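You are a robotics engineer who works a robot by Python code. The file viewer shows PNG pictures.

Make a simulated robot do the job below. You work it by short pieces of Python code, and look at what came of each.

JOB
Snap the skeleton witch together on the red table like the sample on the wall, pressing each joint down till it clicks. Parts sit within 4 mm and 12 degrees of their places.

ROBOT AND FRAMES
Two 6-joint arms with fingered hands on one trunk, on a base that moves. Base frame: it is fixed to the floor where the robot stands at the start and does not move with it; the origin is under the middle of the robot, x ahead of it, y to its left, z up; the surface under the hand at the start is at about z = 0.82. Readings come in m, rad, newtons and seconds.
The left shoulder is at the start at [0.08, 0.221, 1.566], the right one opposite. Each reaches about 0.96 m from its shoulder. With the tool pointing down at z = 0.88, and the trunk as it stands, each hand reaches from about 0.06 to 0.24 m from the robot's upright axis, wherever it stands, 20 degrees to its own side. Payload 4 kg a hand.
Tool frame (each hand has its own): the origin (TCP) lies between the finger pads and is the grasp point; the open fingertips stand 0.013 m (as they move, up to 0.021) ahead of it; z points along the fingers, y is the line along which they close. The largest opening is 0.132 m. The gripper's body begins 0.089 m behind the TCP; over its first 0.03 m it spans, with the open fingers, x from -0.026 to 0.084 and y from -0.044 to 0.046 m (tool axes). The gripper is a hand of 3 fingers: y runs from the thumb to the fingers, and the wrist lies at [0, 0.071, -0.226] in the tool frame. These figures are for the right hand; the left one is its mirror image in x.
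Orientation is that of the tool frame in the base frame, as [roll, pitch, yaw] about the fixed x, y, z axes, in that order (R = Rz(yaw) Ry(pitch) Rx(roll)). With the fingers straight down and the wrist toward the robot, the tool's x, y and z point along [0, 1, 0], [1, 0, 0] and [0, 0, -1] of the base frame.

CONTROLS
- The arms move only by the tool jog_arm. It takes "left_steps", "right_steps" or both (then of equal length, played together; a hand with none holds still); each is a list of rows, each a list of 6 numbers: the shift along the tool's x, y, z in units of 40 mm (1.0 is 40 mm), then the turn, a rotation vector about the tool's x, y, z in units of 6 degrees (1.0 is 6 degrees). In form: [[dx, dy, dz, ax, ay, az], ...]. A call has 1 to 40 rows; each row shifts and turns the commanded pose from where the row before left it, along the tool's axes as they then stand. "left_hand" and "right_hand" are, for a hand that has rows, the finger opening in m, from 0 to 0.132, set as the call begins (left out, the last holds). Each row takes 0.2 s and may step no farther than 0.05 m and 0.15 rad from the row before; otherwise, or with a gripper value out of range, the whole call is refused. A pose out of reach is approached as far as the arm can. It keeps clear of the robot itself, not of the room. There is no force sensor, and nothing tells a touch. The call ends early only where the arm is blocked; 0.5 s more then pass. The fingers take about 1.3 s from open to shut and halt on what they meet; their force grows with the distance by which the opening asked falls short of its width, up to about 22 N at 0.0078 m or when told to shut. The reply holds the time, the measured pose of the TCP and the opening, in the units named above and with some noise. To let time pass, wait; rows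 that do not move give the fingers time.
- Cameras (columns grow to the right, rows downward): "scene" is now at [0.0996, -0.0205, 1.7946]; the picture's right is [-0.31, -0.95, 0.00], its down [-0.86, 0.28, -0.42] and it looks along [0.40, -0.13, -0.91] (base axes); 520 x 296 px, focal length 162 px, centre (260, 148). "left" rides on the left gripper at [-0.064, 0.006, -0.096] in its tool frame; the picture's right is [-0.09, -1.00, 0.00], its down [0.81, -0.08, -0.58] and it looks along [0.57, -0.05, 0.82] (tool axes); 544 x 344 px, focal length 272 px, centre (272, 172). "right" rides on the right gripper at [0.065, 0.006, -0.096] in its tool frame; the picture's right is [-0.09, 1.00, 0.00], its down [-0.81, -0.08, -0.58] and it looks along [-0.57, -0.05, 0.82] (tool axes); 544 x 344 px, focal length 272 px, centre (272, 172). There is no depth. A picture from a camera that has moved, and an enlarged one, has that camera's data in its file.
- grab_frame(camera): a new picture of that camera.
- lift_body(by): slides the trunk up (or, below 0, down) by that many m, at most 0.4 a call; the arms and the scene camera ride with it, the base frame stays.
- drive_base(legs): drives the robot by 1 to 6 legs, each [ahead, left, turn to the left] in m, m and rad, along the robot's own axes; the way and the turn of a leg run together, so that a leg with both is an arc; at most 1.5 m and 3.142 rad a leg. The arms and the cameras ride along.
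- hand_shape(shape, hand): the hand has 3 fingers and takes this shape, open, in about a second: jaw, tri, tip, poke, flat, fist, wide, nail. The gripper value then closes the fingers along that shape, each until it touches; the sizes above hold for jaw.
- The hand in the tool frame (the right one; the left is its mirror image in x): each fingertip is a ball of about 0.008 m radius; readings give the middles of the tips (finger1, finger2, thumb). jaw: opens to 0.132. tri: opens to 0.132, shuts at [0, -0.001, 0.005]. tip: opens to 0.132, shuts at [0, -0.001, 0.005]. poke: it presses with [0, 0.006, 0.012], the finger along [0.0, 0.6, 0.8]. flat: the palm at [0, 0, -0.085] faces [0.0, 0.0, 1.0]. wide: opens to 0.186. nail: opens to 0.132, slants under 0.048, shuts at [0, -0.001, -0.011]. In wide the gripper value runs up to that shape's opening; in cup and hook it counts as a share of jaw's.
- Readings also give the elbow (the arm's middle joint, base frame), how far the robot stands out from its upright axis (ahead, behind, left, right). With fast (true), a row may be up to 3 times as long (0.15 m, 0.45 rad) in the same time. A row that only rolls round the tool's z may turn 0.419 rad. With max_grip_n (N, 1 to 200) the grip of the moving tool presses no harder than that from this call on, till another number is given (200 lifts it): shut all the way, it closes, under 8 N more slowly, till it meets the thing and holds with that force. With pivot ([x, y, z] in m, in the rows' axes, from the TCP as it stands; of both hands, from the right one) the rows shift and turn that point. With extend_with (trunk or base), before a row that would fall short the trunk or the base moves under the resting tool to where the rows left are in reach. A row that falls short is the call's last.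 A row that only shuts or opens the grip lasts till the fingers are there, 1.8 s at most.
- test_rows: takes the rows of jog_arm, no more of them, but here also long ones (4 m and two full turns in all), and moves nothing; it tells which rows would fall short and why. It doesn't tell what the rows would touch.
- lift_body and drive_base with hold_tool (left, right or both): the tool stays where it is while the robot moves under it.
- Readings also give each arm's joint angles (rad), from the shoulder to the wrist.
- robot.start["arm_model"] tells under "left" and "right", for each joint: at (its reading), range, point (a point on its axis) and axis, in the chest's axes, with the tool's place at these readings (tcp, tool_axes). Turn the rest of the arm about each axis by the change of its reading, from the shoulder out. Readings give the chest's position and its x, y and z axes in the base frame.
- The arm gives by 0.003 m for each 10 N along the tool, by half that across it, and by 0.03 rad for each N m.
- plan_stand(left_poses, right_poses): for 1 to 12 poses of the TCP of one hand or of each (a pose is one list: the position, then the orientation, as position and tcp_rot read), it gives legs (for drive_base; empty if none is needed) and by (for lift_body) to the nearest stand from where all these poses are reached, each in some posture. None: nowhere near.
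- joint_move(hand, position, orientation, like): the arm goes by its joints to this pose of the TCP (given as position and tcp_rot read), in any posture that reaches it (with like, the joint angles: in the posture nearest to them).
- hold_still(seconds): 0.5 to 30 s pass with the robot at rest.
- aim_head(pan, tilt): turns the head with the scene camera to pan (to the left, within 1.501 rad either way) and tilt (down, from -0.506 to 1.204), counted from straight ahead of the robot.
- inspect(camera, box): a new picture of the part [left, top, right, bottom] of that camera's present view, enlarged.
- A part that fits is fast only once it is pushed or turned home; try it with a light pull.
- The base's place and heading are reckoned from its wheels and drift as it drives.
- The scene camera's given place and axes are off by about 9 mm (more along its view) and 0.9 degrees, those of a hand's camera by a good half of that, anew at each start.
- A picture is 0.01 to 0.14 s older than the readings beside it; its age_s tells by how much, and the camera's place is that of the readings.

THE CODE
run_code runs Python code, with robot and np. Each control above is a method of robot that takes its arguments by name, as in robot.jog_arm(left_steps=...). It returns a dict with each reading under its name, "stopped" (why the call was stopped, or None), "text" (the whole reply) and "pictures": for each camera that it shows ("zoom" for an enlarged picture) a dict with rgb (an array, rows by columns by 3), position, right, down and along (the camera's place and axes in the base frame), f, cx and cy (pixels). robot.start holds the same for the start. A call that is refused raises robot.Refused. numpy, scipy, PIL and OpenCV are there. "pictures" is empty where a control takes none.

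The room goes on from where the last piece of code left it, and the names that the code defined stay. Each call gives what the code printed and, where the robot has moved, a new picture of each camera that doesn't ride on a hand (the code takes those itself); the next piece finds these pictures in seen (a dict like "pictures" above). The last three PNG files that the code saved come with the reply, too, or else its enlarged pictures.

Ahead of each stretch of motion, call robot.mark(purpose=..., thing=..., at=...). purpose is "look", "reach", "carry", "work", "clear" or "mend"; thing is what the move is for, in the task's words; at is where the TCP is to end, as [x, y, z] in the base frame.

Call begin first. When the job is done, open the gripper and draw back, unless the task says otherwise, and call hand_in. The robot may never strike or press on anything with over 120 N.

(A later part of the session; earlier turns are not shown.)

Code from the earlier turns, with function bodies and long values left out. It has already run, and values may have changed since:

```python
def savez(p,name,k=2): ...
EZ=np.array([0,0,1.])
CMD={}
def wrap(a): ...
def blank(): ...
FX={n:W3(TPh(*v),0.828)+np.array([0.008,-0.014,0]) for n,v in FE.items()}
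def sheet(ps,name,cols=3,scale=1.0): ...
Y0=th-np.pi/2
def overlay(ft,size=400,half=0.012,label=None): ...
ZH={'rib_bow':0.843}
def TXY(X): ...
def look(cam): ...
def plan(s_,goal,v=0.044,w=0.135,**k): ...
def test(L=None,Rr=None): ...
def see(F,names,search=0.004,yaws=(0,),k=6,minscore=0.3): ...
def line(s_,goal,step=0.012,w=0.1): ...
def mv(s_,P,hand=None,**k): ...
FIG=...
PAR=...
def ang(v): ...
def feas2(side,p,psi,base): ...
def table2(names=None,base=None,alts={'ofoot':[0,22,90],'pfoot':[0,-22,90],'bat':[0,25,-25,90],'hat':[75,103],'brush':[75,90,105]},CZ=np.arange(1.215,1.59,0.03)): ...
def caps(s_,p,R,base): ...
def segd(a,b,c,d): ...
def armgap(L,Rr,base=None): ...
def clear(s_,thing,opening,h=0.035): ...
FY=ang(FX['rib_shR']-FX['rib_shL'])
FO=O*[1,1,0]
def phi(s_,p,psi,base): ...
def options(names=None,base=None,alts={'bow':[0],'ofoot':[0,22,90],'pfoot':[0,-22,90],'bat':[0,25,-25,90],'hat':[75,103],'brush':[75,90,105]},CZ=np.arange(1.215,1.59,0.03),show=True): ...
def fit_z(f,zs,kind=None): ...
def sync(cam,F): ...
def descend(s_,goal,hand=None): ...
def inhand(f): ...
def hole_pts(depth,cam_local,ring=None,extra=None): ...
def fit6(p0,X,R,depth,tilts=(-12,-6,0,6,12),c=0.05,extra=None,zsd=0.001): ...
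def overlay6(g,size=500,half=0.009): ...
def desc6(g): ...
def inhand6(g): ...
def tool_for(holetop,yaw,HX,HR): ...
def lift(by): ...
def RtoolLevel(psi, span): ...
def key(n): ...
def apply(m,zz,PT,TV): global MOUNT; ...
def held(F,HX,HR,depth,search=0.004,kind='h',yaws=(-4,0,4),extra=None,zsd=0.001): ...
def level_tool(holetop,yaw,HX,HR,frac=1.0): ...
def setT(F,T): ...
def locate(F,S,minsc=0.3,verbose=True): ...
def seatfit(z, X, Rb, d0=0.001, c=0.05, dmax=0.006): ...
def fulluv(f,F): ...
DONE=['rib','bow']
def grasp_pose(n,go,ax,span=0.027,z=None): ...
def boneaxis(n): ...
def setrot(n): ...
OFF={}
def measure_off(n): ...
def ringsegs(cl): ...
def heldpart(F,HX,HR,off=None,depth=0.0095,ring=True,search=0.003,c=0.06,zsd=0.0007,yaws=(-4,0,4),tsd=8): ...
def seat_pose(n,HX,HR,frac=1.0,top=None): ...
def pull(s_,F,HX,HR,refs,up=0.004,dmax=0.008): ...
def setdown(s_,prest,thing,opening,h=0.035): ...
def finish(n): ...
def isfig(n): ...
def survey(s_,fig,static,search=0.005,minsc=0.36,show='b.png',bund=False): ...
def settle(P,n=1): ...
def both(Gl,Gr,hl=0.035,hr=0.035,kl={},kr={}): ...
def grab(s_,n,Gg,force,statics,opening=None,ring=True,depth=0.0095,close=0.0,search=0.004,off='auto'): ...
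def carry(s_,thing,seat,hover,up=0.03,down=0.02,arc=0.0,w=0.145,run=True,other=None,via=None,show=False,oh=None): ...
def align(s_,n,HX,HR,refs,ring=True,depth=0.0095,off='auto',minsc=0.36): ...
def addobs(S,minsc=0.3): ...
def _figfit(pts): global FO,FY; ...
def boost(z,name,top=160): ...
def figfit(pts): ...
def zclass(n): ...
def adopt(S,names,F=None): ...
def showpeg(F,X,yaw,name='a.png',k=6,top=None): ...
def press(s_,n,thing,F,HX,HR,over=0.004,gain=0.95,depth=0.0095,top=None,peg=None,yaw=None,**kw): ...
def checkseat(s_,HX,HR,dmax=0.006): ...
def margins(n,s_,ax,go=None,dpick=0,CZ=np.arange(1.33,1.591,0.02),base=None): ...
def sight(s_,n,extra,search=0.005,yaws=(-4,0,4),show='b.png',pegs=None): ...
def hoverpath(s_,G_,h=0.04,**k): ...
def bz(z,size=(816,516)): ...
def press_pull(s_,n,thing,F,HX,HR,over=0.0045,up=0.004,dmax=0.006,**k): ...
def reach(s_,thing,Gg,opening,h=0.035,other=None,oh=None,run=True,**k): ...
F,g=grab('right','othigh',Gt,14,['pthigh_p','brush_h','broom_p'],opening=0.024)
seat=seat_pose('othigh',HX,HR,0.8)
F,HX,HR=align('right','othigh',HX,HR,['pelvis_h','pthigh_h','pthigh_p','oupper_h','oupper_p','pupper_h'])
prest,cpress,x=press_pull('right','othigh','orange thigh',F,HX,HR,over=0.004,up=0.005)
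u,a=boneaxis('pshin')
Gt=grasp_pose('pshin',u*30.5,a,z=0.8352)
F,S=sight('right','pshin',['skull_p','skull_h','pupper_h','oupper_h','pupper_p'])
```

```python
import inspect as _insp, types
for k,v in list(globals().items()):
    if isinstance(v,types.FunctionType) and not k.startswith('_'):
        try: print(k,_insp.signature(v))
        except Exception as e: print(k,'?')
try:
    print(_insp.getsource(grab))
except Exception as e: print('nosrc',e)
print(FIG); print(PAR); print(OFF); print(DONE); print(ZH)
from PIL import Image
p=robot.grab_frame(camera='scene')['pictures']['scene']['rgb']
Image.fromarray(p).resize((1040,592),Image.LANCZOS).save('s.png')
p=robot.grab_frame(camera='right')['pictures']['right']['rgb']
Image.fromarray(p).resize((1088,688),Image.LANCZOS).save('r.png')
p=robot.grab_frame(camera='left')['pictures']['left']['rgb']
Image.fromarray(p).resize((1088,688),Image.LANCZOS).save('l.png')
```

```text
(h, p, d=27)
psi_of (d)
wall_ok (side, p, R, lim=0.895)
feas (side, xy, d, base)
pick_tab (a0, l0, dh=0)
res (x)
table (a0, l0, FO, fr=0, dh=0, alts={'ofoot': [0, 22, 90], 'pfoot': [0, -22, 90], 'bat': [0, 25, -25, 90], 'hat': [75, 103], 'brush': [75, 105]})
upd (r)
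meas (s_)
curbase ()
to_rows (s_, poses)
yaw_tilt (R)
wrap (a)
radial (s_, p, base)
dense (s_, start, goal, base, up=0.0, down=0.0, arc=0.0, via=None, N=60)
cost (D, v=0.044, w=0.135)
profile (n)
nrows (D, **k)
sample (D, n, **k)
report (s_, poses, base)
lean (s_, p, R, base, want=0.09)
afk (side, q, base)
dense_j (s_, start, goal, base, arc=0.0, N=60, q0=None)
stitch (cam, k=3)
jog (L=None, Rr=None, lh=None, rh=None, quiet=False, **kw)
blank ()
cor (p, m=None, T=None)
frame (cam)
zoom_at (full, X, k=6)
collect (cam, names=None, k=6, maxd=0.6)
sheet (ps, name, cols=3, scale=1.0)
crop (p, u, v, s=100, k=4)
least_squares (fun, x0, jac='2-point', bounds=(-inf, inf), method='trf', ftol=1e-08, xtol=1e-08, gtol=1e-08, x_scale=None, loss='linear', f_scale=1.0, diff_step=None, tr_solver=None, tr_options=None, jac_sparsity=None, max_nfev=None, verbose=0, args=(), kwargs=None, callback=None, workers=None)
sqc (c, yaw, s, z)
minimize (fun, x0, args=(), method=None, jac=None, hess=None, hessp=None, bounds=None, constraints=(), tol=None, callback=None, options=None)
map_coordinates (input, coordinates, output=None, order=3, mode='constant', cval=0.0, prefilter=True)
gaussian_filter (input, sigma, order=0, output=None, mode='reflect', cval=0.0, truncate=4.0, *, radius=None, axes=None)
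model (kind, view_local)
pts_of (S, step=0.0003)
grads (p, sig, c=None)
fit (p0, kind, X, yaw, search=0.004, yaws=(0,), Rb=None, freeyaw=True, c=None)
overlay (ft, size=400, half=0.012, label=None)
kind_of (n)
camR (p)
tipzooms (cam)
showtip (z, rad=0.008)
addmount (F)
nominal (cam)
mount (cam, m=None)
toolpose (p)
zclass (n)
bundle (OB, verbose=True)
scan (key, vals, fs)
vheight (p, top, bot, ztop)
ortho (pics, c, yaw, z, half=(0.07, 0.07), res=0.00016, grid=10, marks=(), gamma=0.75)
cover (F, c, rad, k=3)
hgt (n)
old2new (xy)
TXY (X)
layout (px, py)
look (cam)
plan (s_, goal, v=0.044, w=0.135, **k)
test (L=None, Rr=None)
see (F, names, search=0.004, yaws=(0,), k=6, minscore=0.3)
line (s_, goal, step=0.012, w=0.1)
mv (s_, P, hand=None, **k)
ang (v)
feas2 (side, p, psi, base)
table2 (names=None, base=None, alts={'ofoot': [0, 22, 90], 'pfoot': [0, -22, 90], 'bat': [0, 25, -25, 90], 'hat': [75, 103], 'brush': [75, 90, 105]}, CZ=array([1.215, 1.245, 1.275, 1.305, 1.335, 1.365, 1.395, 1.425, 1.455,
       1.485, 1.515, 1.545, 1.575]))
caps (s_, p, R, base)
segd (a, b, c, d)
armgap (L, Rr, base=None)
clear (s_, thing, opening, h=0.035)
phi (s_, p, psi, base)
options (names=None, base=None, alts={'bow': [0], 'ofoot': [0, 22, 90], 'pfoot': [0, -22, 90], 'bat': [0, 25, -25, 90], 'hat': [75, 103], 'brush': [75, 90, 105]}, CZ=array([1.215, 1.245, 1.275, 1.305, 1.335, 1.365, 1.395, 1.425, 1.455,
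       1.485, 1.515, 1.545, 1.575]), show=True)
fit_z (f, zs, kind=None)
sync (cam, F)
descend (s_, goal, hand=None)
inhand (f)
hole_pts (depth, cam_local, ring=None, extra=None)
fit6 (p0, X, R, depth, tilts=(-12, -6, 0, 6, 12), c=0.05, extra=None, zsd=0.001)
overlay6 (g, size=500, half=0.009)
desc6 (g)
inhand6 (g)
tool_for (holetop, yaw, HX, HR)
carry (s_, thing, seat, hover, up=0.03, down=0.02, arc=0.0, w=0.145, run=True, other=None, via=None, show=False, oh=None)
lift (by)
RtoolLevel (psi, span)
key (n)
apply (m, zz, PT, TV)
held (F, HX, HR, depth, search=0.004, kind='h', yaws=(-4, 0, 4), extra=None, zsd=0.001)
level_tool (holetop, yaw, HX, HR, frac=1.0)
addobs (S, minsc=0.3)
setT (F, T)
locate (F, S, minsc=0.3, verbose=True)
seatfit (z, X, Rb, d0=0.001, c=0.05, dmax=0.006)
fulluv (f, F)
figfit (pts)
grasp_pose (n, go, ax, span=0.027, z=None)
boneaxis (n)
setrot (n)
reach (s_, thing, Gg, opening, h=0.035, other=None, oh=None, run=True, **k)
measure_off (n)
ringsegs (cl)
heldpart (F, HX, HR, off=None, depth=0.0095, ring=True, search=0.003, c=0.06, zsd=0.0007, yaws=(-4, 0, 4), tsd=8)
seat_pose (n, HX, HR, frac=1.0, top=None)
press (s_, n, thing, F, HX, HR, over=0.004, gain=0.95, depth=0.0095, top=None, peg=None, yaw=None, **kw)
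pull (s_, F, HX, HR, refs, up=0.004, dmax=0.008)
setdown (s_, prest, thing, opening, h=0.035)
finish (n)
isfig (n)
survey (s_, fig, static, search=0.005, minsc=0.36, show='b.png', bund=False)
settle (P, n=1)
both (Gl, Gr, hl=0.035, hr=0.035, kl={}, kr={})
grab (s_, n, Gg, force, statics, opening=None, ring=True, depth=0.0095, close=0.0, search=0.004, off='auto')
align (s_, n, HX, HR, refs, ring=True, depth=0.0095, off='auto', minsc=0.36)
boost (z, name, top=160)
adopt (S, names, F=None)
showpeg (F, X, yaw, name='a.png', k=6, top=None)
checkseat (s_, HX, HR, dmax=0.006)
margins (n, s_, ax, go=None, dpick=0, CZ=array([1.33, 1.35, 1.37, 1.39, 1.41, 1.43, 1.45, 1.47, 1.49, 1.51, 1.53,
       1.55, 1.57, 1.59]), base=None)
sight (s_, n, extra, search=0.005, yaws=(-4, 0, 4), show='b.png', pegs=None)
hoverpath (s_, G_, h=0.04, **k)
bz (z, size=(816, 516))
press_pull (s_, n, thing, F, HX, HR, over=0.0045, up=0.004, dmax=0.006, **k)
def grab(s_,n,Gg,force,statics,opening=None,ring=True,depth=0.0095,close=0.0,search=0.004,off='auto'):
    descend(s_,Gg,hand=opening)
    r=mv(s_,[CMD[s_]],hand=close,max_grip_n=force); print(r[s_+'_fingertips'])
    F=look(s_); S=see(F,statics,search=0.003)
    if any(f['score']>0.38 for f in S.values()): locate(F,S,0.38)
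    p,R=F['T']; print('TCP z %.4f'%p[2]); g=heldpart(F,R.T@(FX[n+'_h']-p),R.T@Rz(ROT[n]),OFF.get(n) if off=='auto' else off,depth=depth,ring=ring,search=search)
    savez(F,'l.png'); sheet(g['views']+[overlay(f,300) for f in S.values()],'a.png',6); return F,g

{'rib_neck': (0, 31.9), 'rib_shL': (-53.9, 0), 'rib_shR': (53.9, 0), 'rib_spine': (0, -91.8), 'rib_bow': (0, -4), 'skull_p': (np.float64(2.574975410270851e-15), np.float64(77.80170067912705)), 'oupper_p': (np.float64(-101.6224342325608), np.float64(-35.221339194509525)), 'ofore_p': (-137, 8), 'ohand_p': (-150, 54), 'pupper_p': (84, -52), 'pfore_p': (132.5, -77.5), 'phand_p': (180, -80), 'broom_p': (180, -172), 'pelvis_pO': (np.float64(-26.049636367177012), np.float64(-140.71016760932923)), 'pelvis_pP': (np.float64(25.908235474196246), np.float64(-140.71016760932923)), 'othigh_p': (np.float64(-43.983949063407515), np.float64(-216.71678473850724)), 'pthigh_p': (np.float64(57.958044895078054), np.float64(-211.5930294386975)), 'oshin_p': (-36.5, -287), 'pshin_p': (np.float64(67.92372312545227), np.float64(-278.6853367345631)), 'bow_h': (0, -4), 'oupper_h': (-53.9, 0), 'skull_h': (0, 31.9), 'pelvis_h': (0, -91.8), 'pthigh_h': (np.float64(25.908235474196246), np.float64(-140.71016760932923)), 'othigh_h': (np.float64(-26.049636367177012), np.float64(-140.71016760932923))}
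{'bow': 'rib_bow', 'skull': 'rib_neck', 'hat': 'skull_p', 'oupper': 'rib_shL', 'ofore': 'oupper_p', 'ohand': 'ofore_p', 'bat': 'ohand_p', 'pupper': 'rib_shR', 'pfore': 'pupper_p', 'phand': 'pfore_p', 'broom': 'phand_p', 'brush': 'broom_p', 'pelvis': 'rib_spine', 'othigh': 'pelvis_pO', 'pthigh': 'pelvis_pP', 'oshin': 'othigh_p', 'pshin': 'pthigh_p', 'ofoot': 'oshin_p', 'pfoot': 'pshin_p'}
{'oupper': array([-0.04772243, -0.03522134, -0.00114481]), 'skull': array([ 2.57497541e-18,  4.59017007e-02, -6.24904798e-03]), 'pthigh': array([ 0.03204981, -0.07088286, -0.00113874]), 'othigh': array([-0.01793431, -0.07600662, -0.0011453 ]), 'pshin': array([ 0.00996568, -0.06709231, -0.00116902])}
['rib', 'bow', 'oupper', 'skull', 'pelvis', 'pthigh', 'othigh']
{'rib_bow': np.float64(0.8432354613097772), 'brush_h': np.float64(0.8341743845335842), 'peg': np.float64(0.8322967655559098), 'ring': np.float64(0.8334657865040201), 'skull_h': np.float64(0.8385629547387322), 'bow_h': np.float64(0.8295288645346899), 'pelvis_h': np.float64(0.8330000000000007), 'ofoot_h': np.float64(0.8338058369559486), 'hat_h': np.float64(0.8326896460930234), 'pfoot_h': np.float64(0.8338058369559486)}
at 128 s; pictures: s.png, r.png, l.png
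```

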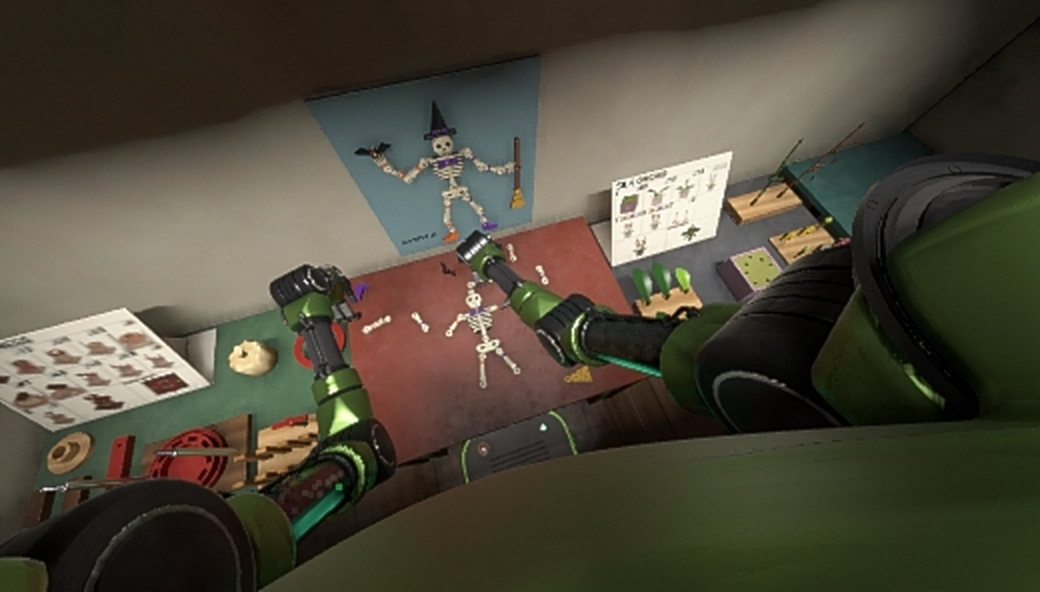

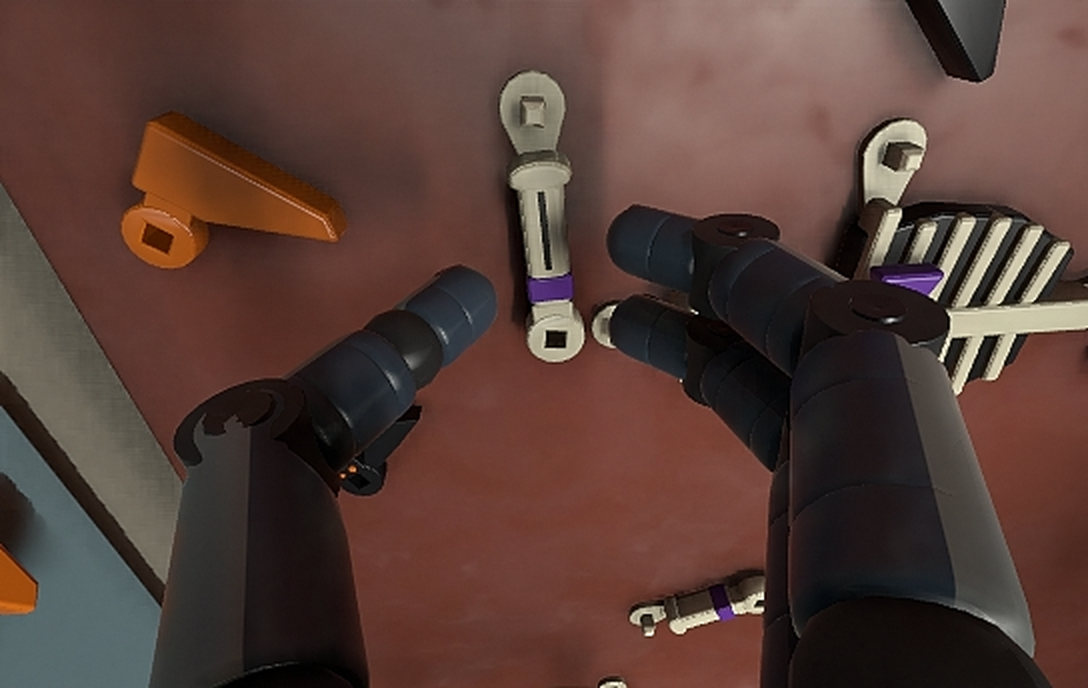

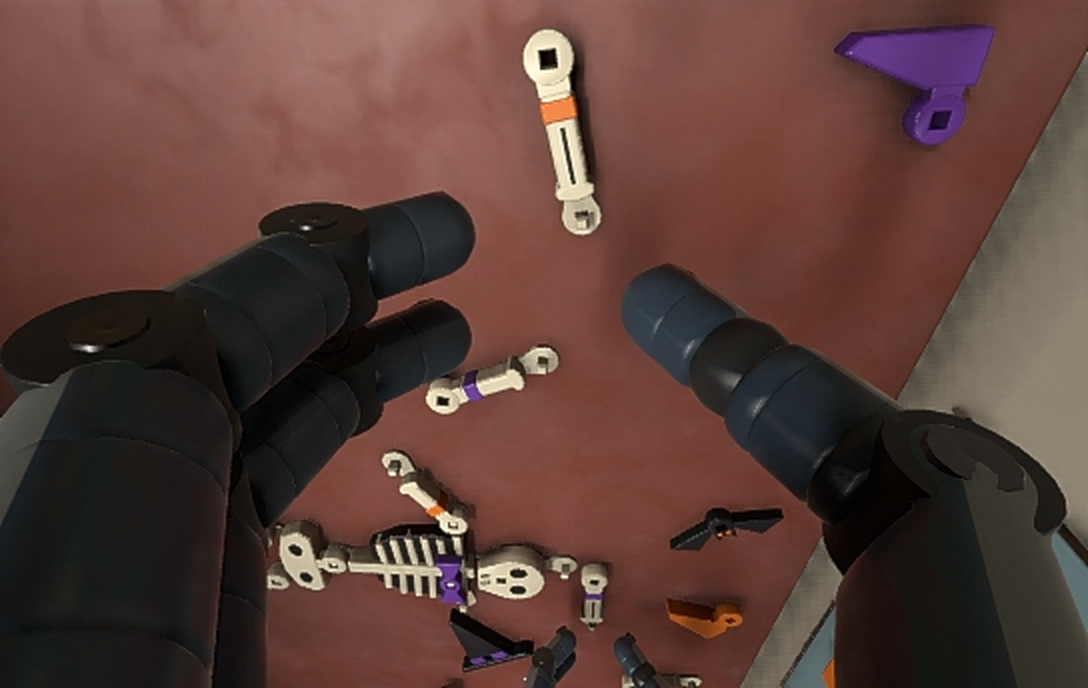

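```python
blank()
```

```text
at 128 s; pictures: _.png
```

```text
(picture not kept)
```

```python
blank()
```

```text
at 128 s; pictures: _.png
```

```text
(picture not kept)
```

```python
u,a=boneaxis('pshin'); Gt=grasp_pose('pshin',u*30.5,a,z=0.8352)
print(np.round((Gt[0]-CMD['right'][0])*1e3,1))
robot.mark(purpose='reach',thing='purple shin',at=[float(x) for x in Gt[0]])
F,g=grab('right','pshin',Gt,14,['pupper_p','rib_shR','ofoot_h'],opening=0.023)
HX,HR=inhand6(g); print(np.round(HX*1e3,1))
```

```text
[  0.9   3.9 -33.8]
right t 129.7 pos [ 0.7531 -0.0959  0.837 ] err mm [-1.   1.9  1.8] rot deg [-0.22 -0.22 -0.1 ] open 0.0215 cz 1.5564
right t 130.9 pos [ 0.7534 -0.096   0.8373] err mm [-0.7  1.8  2.1] rot deg [-0.22 -0.22 -0.1 ] open 0.0086 cz 1.5564
[[0.0127, 0.0106, 0.0065], [-0.0125, 0.0124, 0.0051], [0.0008, -0.0132, 0.0031]]
right fused-cmd mm [-0.4  1.5  1.7] deg [-0.23 -0.21 -0.14]
rib_shR sc 0.41 d mm [-0.43  0.12  0.  ] yaw 0.9
ofoot_h sc 0.49 d mm [0.81 0.41 0.  ] yaw 53.8
locate: corr mm [-0.   -0.03 -0.6 ] mrad [ 0.13  0.47 -1.52] res {'rib_shR': np.float64(0.9), 'ofoot_h': np.float64(1.0)} vs cmd [-0.39  1.51  1.11]
TCP z 0.8363
sc 1.74 top(tool) [-29.45   0.72   1.96] bottom(tool) [-29.5    0.08  11.44] lean toward tool x,y deg [0.3 3.9] world z 0.8343 yaw 86.9
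[-29.4   0.7   2. ]
at 131 s; pictures: scene, l.png, a.png
```

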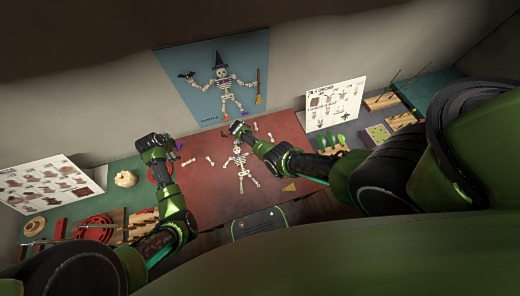

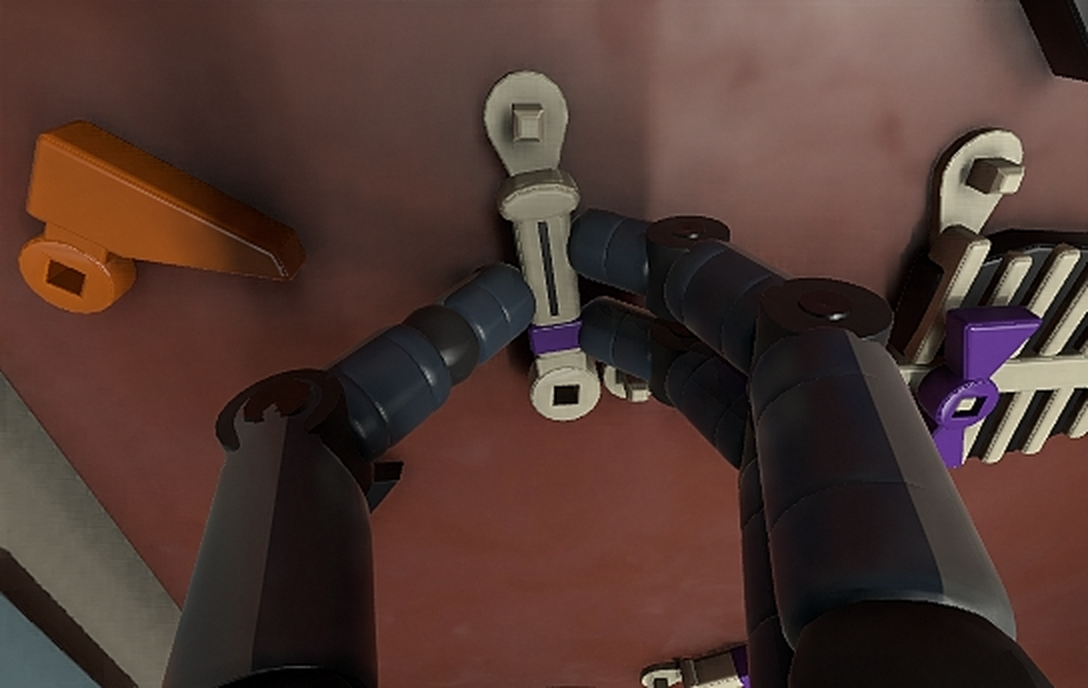

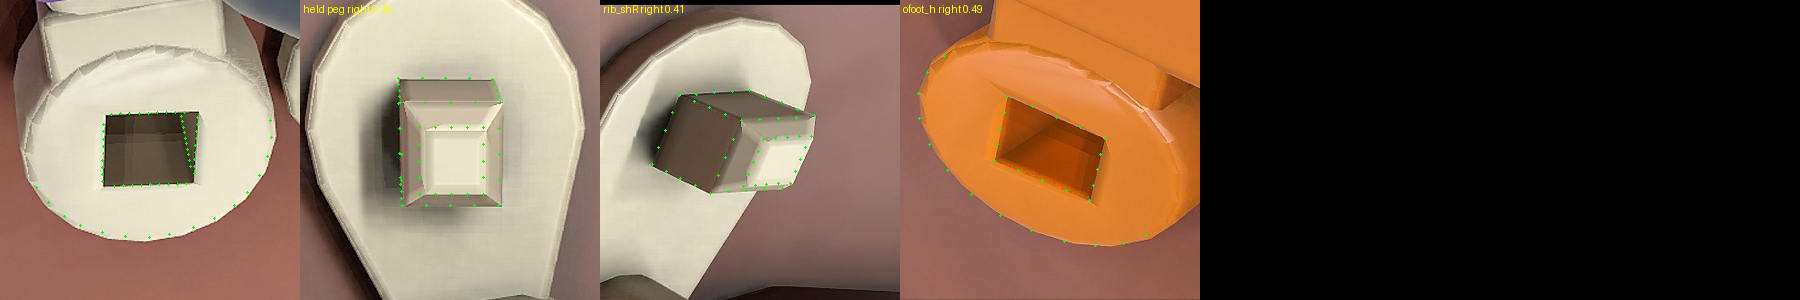

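```python
seat=seat_pose('pshin',HX,HR,0.8)
FL=look('left'); SL=see(FL,['oshin_h','oshin_p','pupper_h','pupper_p','pfoot_h'],search=0.005)
u2,a2=boneaxis('oshin'); Go=grasp_pose('oshin',u2*27,a2-14)
print(CMD['left'][0],Go[0])
PL=hoverpath('left',Go,0.04)
P=carry('right','purple shin',seat,(seat[0]+EZ*0.015,seat[1]),up=0.04,down=0.02,other=PL,run=False,show=True)
print(test(PL,P))
blank()
```

```text
left fused-cmd mm [-1.   0.9 -0.5] deg [ 0.29 -0.29  0.13]
oshin_h sc 0.67 d mm [-1.87  1.08  0.  ] yaw 98.7
oshin_p sc 0.50 d mm [3.56 3.83 0.  ] yaw 98.6
pupper_h sc 0.77 d mm [0.01 0.31 0.  ] yaw 175.1
pupper_p sc 0.51 d mm [2.74 3.69 0.  ] yaw 174.0
pfoot_h sc 0.60 d mm [-0.61  0.14  0.  ] yaw -84.1
[0.80450106 0.24415309 0.9718    ] [0.804378   0.24416351 0.8352    ]
left rows 4 min margin 0.14 max dq 0.11 zmin 0.875 wall 0.134 qend [ 0.19  0.19  0.    1.22  0.21 -0.78  2.8 ]
right rows 13 min margin 0.19 max dq 0.19 zmin 0.854 wall 0.094 qend [-0.82 -0.24  0.    1.62 -0.5  -1.8  -0.89]
rows 17 gap 0.163 max tilt 3
[[-107, 753, 839], [-107, 753, 847], [-106, 750, 863], [-105, 735, 873], [-103, 707, 877], [-100, 676, 879], [-97, 641, 880], [-93, 604, 879], [-90, 567, 878], [-87, 531, 876], [-84, 496, 874], [-81, 463, 872], [-78, 435, 868], [-77, 418, 864], [-76, 411, 854], [-76, 411, 851], [-76, 411, 851]]
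True
at 131 s; pictures: scene, _.png
```

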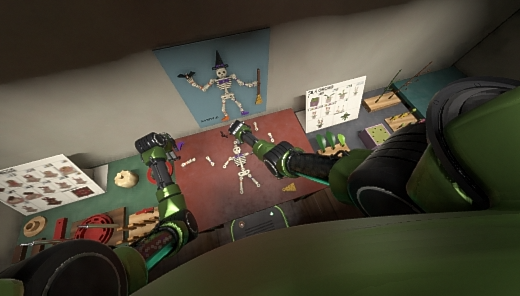

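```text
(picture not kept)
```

```python
r=carry('right','purple shin',seat,(seat[0]+EZ*0.015,seat[1]),up=0.04,down=0.02,other=PL,oh=0.028)
F,HX,HR=align('right','pshin',HX,HR,['othigh_p','pthigh_p','brush_h','pelvis_pO','broom_p'])
```

```text
right rows 13 min margin 0.19 max dq 0.19 zmin 0.854 wall 0.094 qend [-0.82 -0.24  0.    1.62 -0.5  -1.8  -0.89]
rows 17 gap 0.163 max tilt 3
left t 135.3 pos [0.8019 0.2433 0.8754] err mm [-2.5 -0.9  0.2] rot deg [ 0.19 -0.16 -0.12] open 0.0274 cz 1.5584
right t 135.3 pos [ 0.4179 -0.0347  0.85  ] err mm [ 1.2  1.7 -0.5] rot deg [-0.49 -0.24 -0.04] open 0.0085 cz 1.5584
right fused-cmd mm [ 0.3  2.3 -0.9] deg [-0.44 -0.09 -0.09]
othigh_p sc 0.21 d mm [-0.11 -0.03  0.  ] yaw 0.1
pthigh_p sc 0.15 d mm [-4.8  -3.02  0.  ] yaw 1.6
pelvis_pO sc 0.09 d mm [-3.07  5.43  0.  ] yaw 13.0
locate: corr mm [0. 0. 0.] mrad [0. 0. 0.] res {} vs cmd [ 0.28  2.34 -0.94]
sc 1.35 top(tool) [-29.54   0.7    2.35] bottom(tool) [-2.944e+01 -2.000e-02  1.182e+01] lean toward tool x,y deg [-0.6  4.3] world z 0.8472 yaw 0.6
peg-bottom [-0.22 -2.01 -5.43] tilt [0.9 1.5] yaw err 0.09
at 135 s; pictures: scene, l.png, a.png
```

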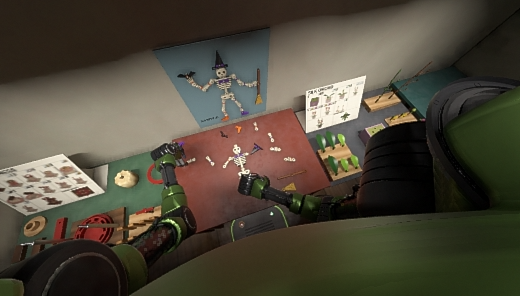

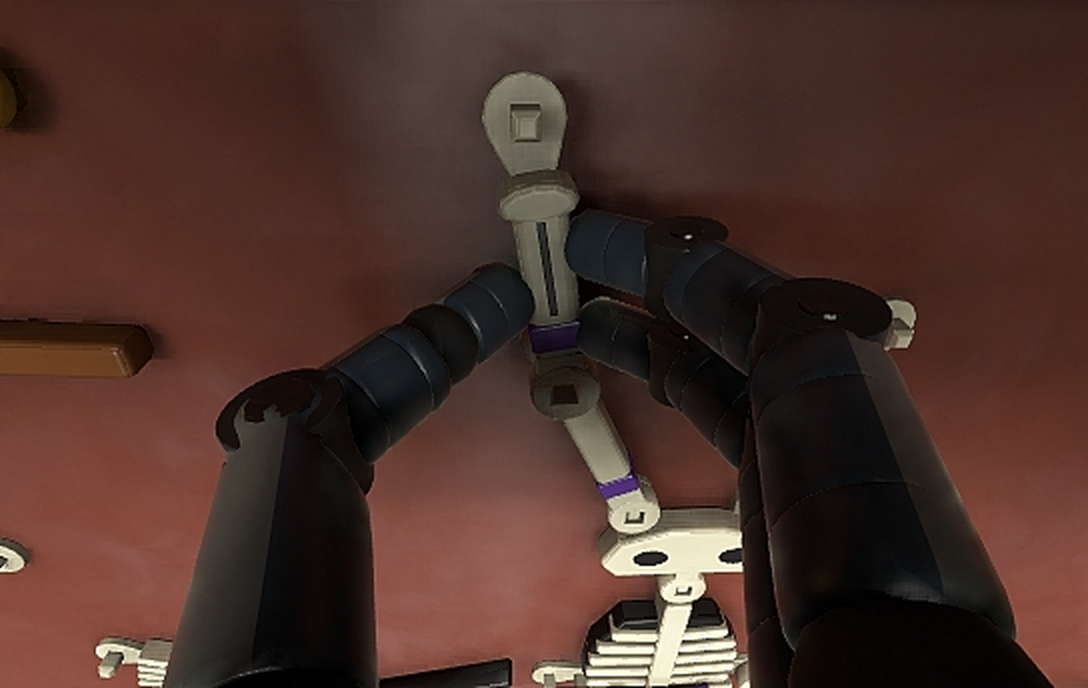

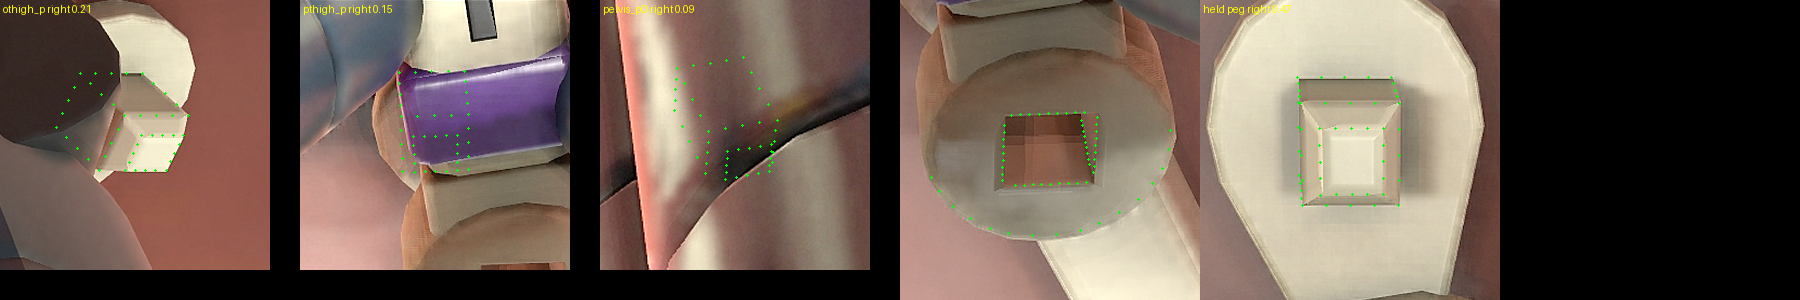

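```python
S2=see(F,['pthigh_h','pelvis_h','rib_shR','pfore_p','phand_h','broom_h','ohand_p'],search=0.003)
sheet([overlay(f,270) for f in S2.values()],'a.png',6)
```

```text
pthigh_h sc 0.61 d mm [-1.09 -0.77  0.  ] yaw 0.5
pelvis_h sc 0.56 d mm [-1.26 -0.77  0.  ] yaw 0.1
at 135 s; pictures: a.png
```

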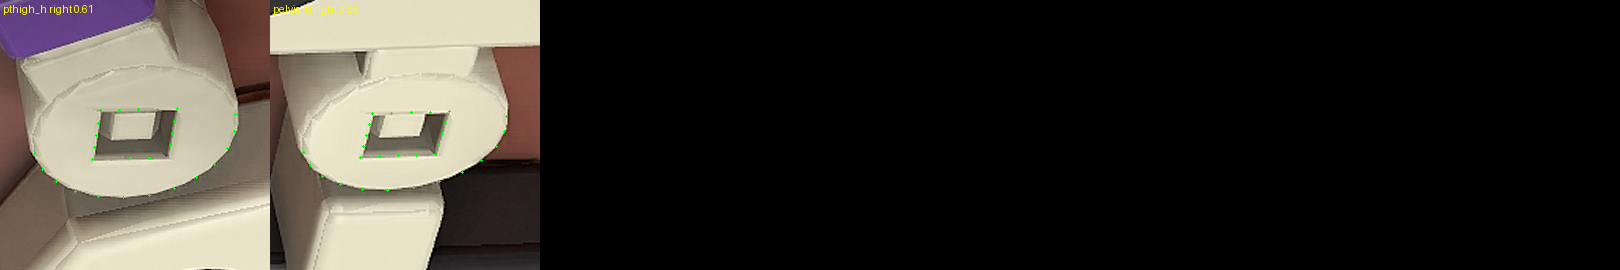

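```python
F,HX,HR=align('right','pshin',HX,HR,['othigh_p','pthigh_h','pelvis_h'],minsc=0.19)
showpeg(F,FX['pthigh_p'],FY,'b.png')
```

```text
right fused-cmd mm [ 0.3  2.3 -0.9] deg [-0.44 -0.09 -0.09]
othigh_p sc 0.21 d mm [-0.11 -0.02  0.  ] yaw -0.2
pthigh_h sc 0.61 d mm [-1.09 -0.77  0.  ] yaw 0.4
pelvis_h sc 0.56 d mm [-1.26 -0.77  0.  ] yaw 0.1
locate: corr mm [ 0.91  0.46 -0.15] mrad [-1.12 -1.16  1.63] res {'othigh_p': np.float64(3.0), 'pthigh_h': np.float64(1.5), 'pelvis_h': np.float64(1.4)} vs cmd [ 1.19  2.8  -1.09]
sc 1.30 top(tool) [-29.56   0.69   2.16] bottom(tool) [-29.53   0.05  11.64] lean toward tool x,y deg [-0.2  3.9] world z 0.8473 yaw 0.7
peg-bottom [-1.25 -2.55 -5.49] tilt [0.3 1.2] yaw err 0.18
at 135 s; pictures: l.png, a.png, b.png
```

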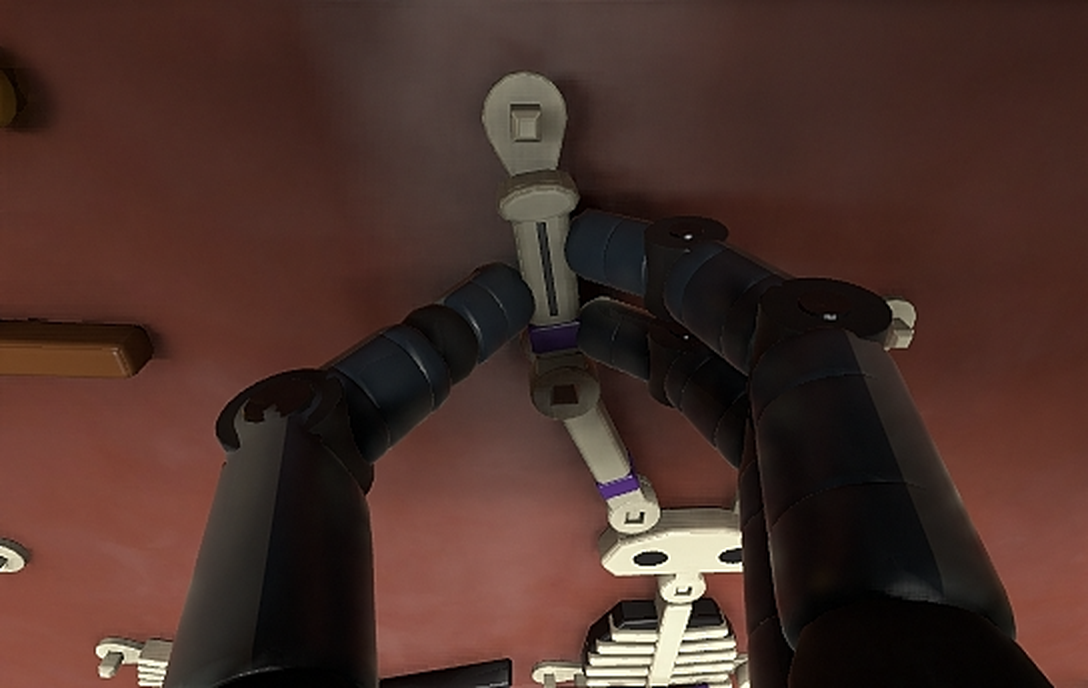

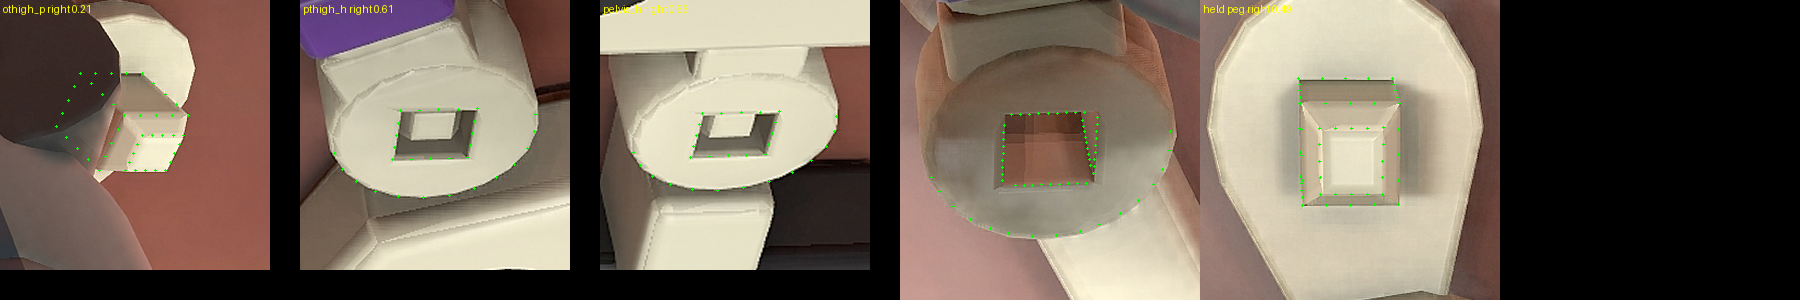

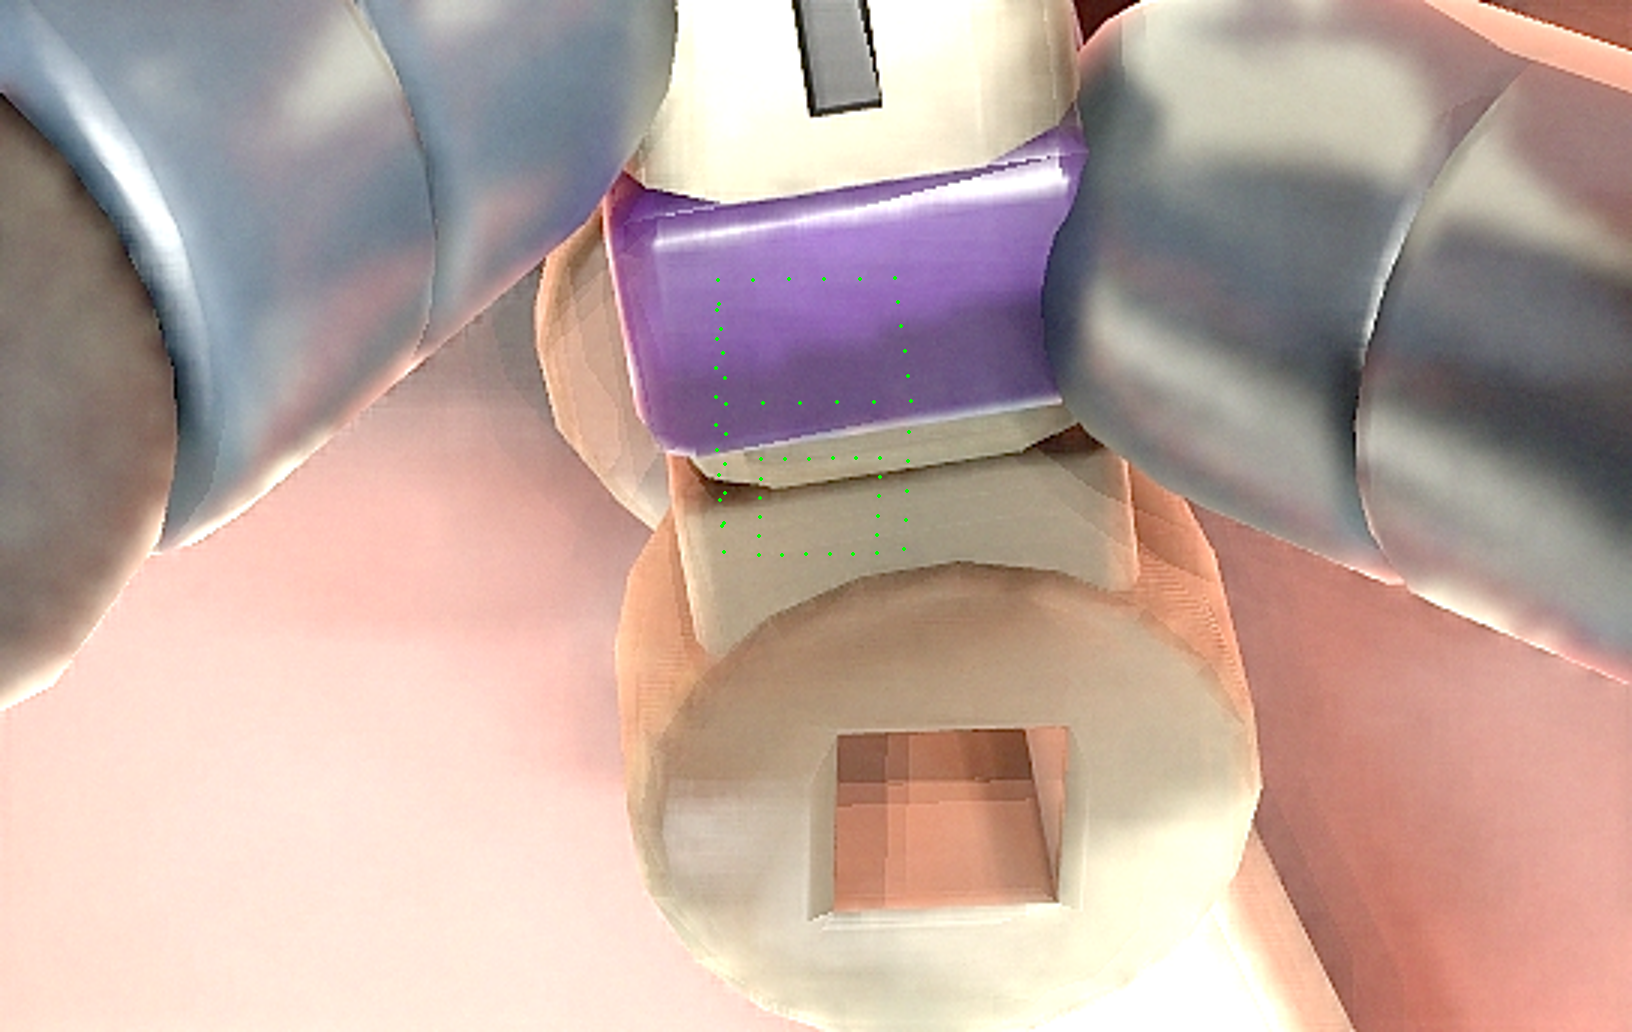

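```python
prest,cpress,x=press_pull('right','pshin','purple shin',F,HX,HR,over=0.004,up=0.005)
```

```text
to seat mm 13.82 gap 5.49 shift [-1.18 -2.42 -0.  ] yaw 0.0
right t 137.0 pos [ 0.4153 -0.0374  0.8359] err mm [-0.2  1.4  3.2] rot deg [-0.5  -0.35 -0.15] open 0.0092 cz 1.5577
right fused-cmd mm [-0.4  1.3  2.5] deg [-0.43 -0.25 -0.16]
seat: peg top 1.03 mm under the rim, side 0.04 mm, sc 0.37, hole sc 0.74
right t 137.9 pos [ 0.4163 -0.0367  0.8411] err mm [ 0.8  2.1 -0.6] rot deg [-0.5  -0.35 -0.04] open 0.0088 cz 1.5575
right fused-cmd mm [ 0.5  1.9 -0.6] deg [-0.5  -0.23 -0.09]
rose mm 5.9
seat: peg top 1.28 mm under the rim, side 0.02 mm, sc 0.32, hole sc 0.73
at 138 s; pictures: scene, a.png
```

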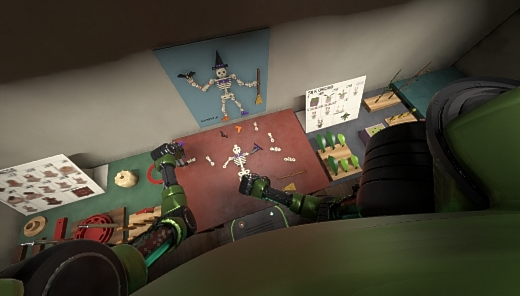

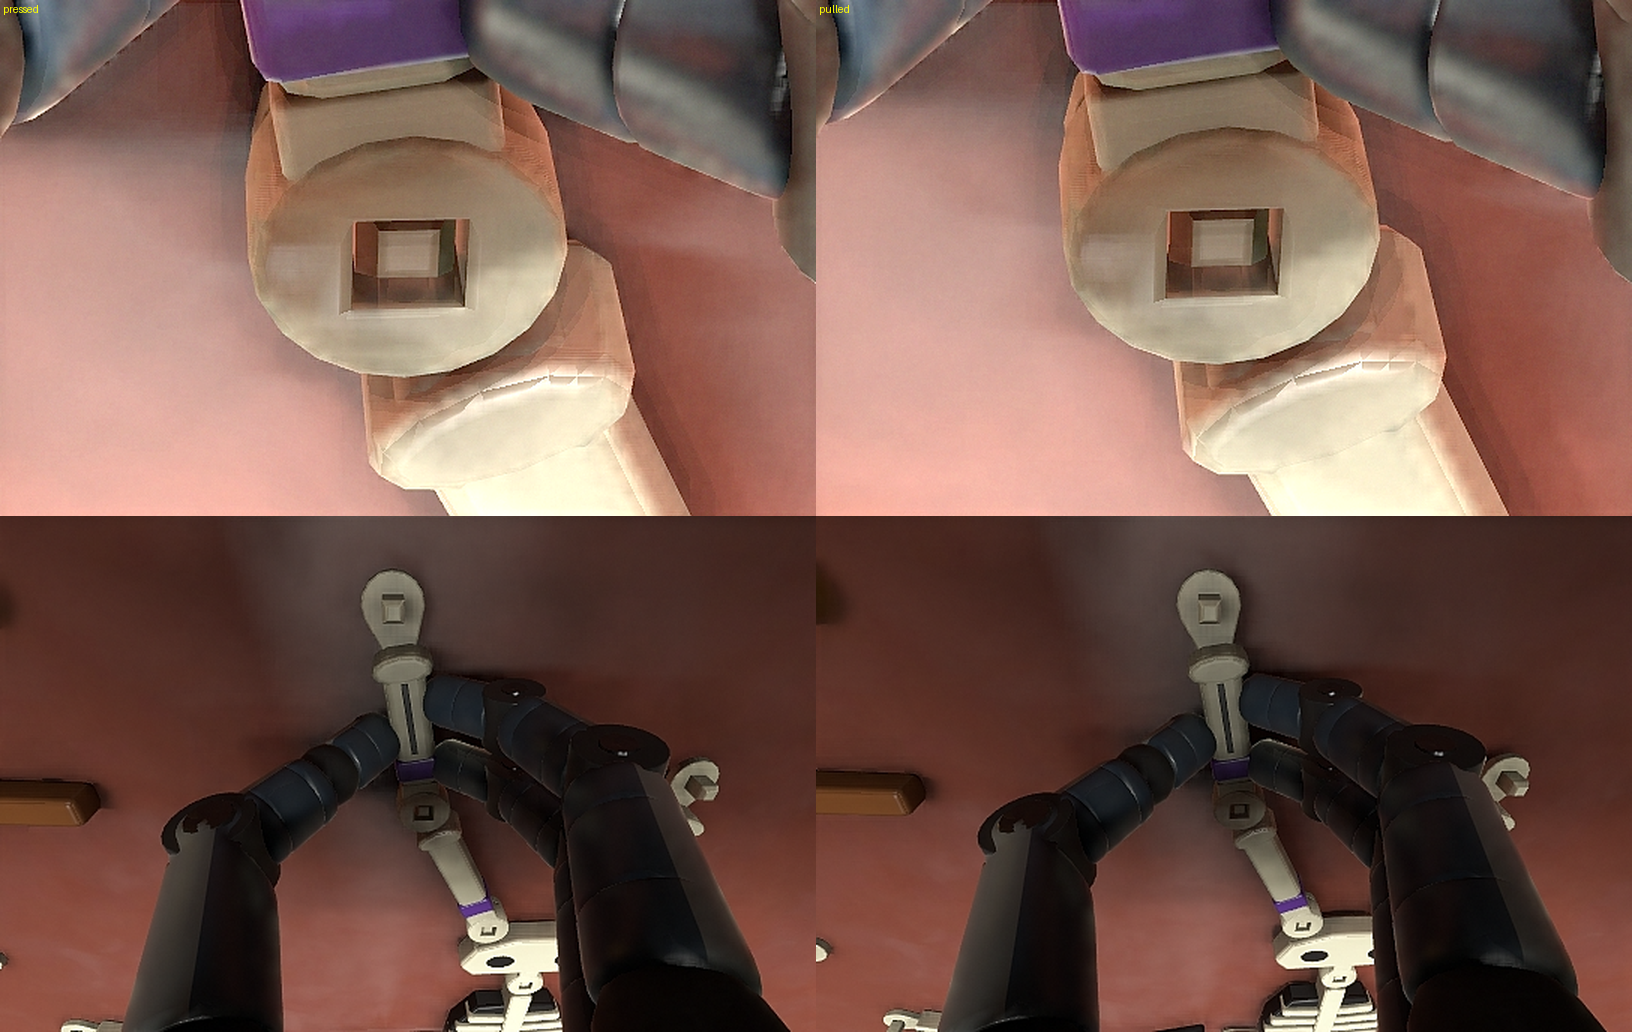

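```python
setdown('right',prest+EZ*0.0005,'purple shin',0.028,0.04); finish('pshin')
F,S=survey('right',['pshin_p','pshin_h','pthigh_h','othigh_p','pelvis_h'],['brush_h','broom_h','phand_h'],bund=True); CMD['right']=F['T']
print(TXY(FO)*1e3,np.degrees(wrap(FY-Y0)))
FL,SL=sight('left','oshin',['pupper_h','pupper_p','pfoot_h','bat_h'],show='a.png',yaws=(-2,2,6),search=0.006)
savez(FL,'l.png')
```

```text
right t 138.7 pos [ 0.4162 -0.0382  0.8371] err mm [0.7 0.6 0.2] rot deg [-0.49 -0.24 -0.15] open 0.0088 cz 1.5581
right t 141.0 pos [ 0.4165 -0.0363  0.8757] err mm [ 1.   2.5 -1.2] rot deg [-0.5  -0.35 -0.04] open 0.0267 cz 1.5581
figure at [-140.4  651.4] yaw 0.56 {'rib_shL': [0.0, 0.0], 'rib_neck': [0.0, 0.0]}
right fused-cmd mm [ 1.5  2.7 -1. ] deg [-0.45 -0.22 -0.12]
pshin_p sc 0.37 d mm [-0.61 -0.74  0.  ] yaw 1.0
pshin_h sc 0.55 d mm [-0.66 -0.35  0.  ] yaw 0.9
pthigh_h sc 0.61 d mm [-0.72 -0.29  0.  ] yaw 0.1
othigh_p sc 0.14 d mm [-2.45 -1.2   0.  ] yaw -0.5
pelvis_h sc 0.59 d mm [-0.56 -0.11  0.  ] yaw 0.3
brush_h sc 0.63 d mm [0.2  1.19 0.  ] yaw 86.7
phand_h sc 0.09 d mm [ 6.68 -1.06  0.  ] yaw -18.4
left [ 8.48 -0.2   7.05] [0.2  0.12 0.14] sd [0.25 0.26 0.64] [0.06 0.07 0.07]
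right [  0.36  -2.18 -12.03] [0.07 0.19 0.22] sd [0.34 0.36 0.68] [0.08 0.09 0.08]
{'bow_h': (0.8295, 0.8), 'hat_h': (0.8327, 1.0), 'peg': (0.8322, 0.6), 'rib_bow': (0.8432, 0.7), 'ring': (0.8334, 0.6), 'skull_h': (0.8385, 0.7)}
rms mm 0.034010424224659906 tips 0.7837604574206863 view rms 0.33710095352308933 0.015243534203323823
[('rib_bow', 'right', 6.2, [0.07, 0.1]), ('rib_shL', 'left', 6.2, [-0.11, -0.04]), ('pshin_p', 'left', 68.2, [-0.01, 0.11]), ('rib_shR', 'left', 8.4, [0.02, 0.11])]
figure at [-139.9  651.2] yaw 0.73 {'pshin_p': [-0.33, -0.09], 'pshin_h': [-0.14, 0.08], 'pthigh_h': [0.07, -0.03], 'pelvis_h': [0.4, 0.04]}
[-139.9231268   651.20513772] 0.7277866328128071
left fused-cmd mm [-1.7  0.3  0.2] deg [ 0.25 -0.16 -0.11]
oshin_h sc 0.65 d mm [-1.94  0.58  0.  ] yaw 98.3
oshin_p sc 0.50 d mm [3.48 3.47 0.  ] yaw 98.6
pupper_h sc 0.75 d mm [-0.7  -1.15  0.  ] yaw 175.0
pupper_p sc 0.51 d mm [-0.46 -1.28  0.  ] yaw 174.4
locate: corr mm [ 0.34  0.57 -0.39] mrad [ 0.1  -0.07 -0.01] res {'pupper_h': np.float64(0.1)} vs cmd [-1.31  0.9  -0.21]
squares yaw 98.47 offset by squares [  7.92 -66.91] by sample [  7.5 -70.3] angle diff 0.67
peg offset [  7.92 -66.91  -1.15]
at 141 s; pictures: scene, b.png, a.png, l.png
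```

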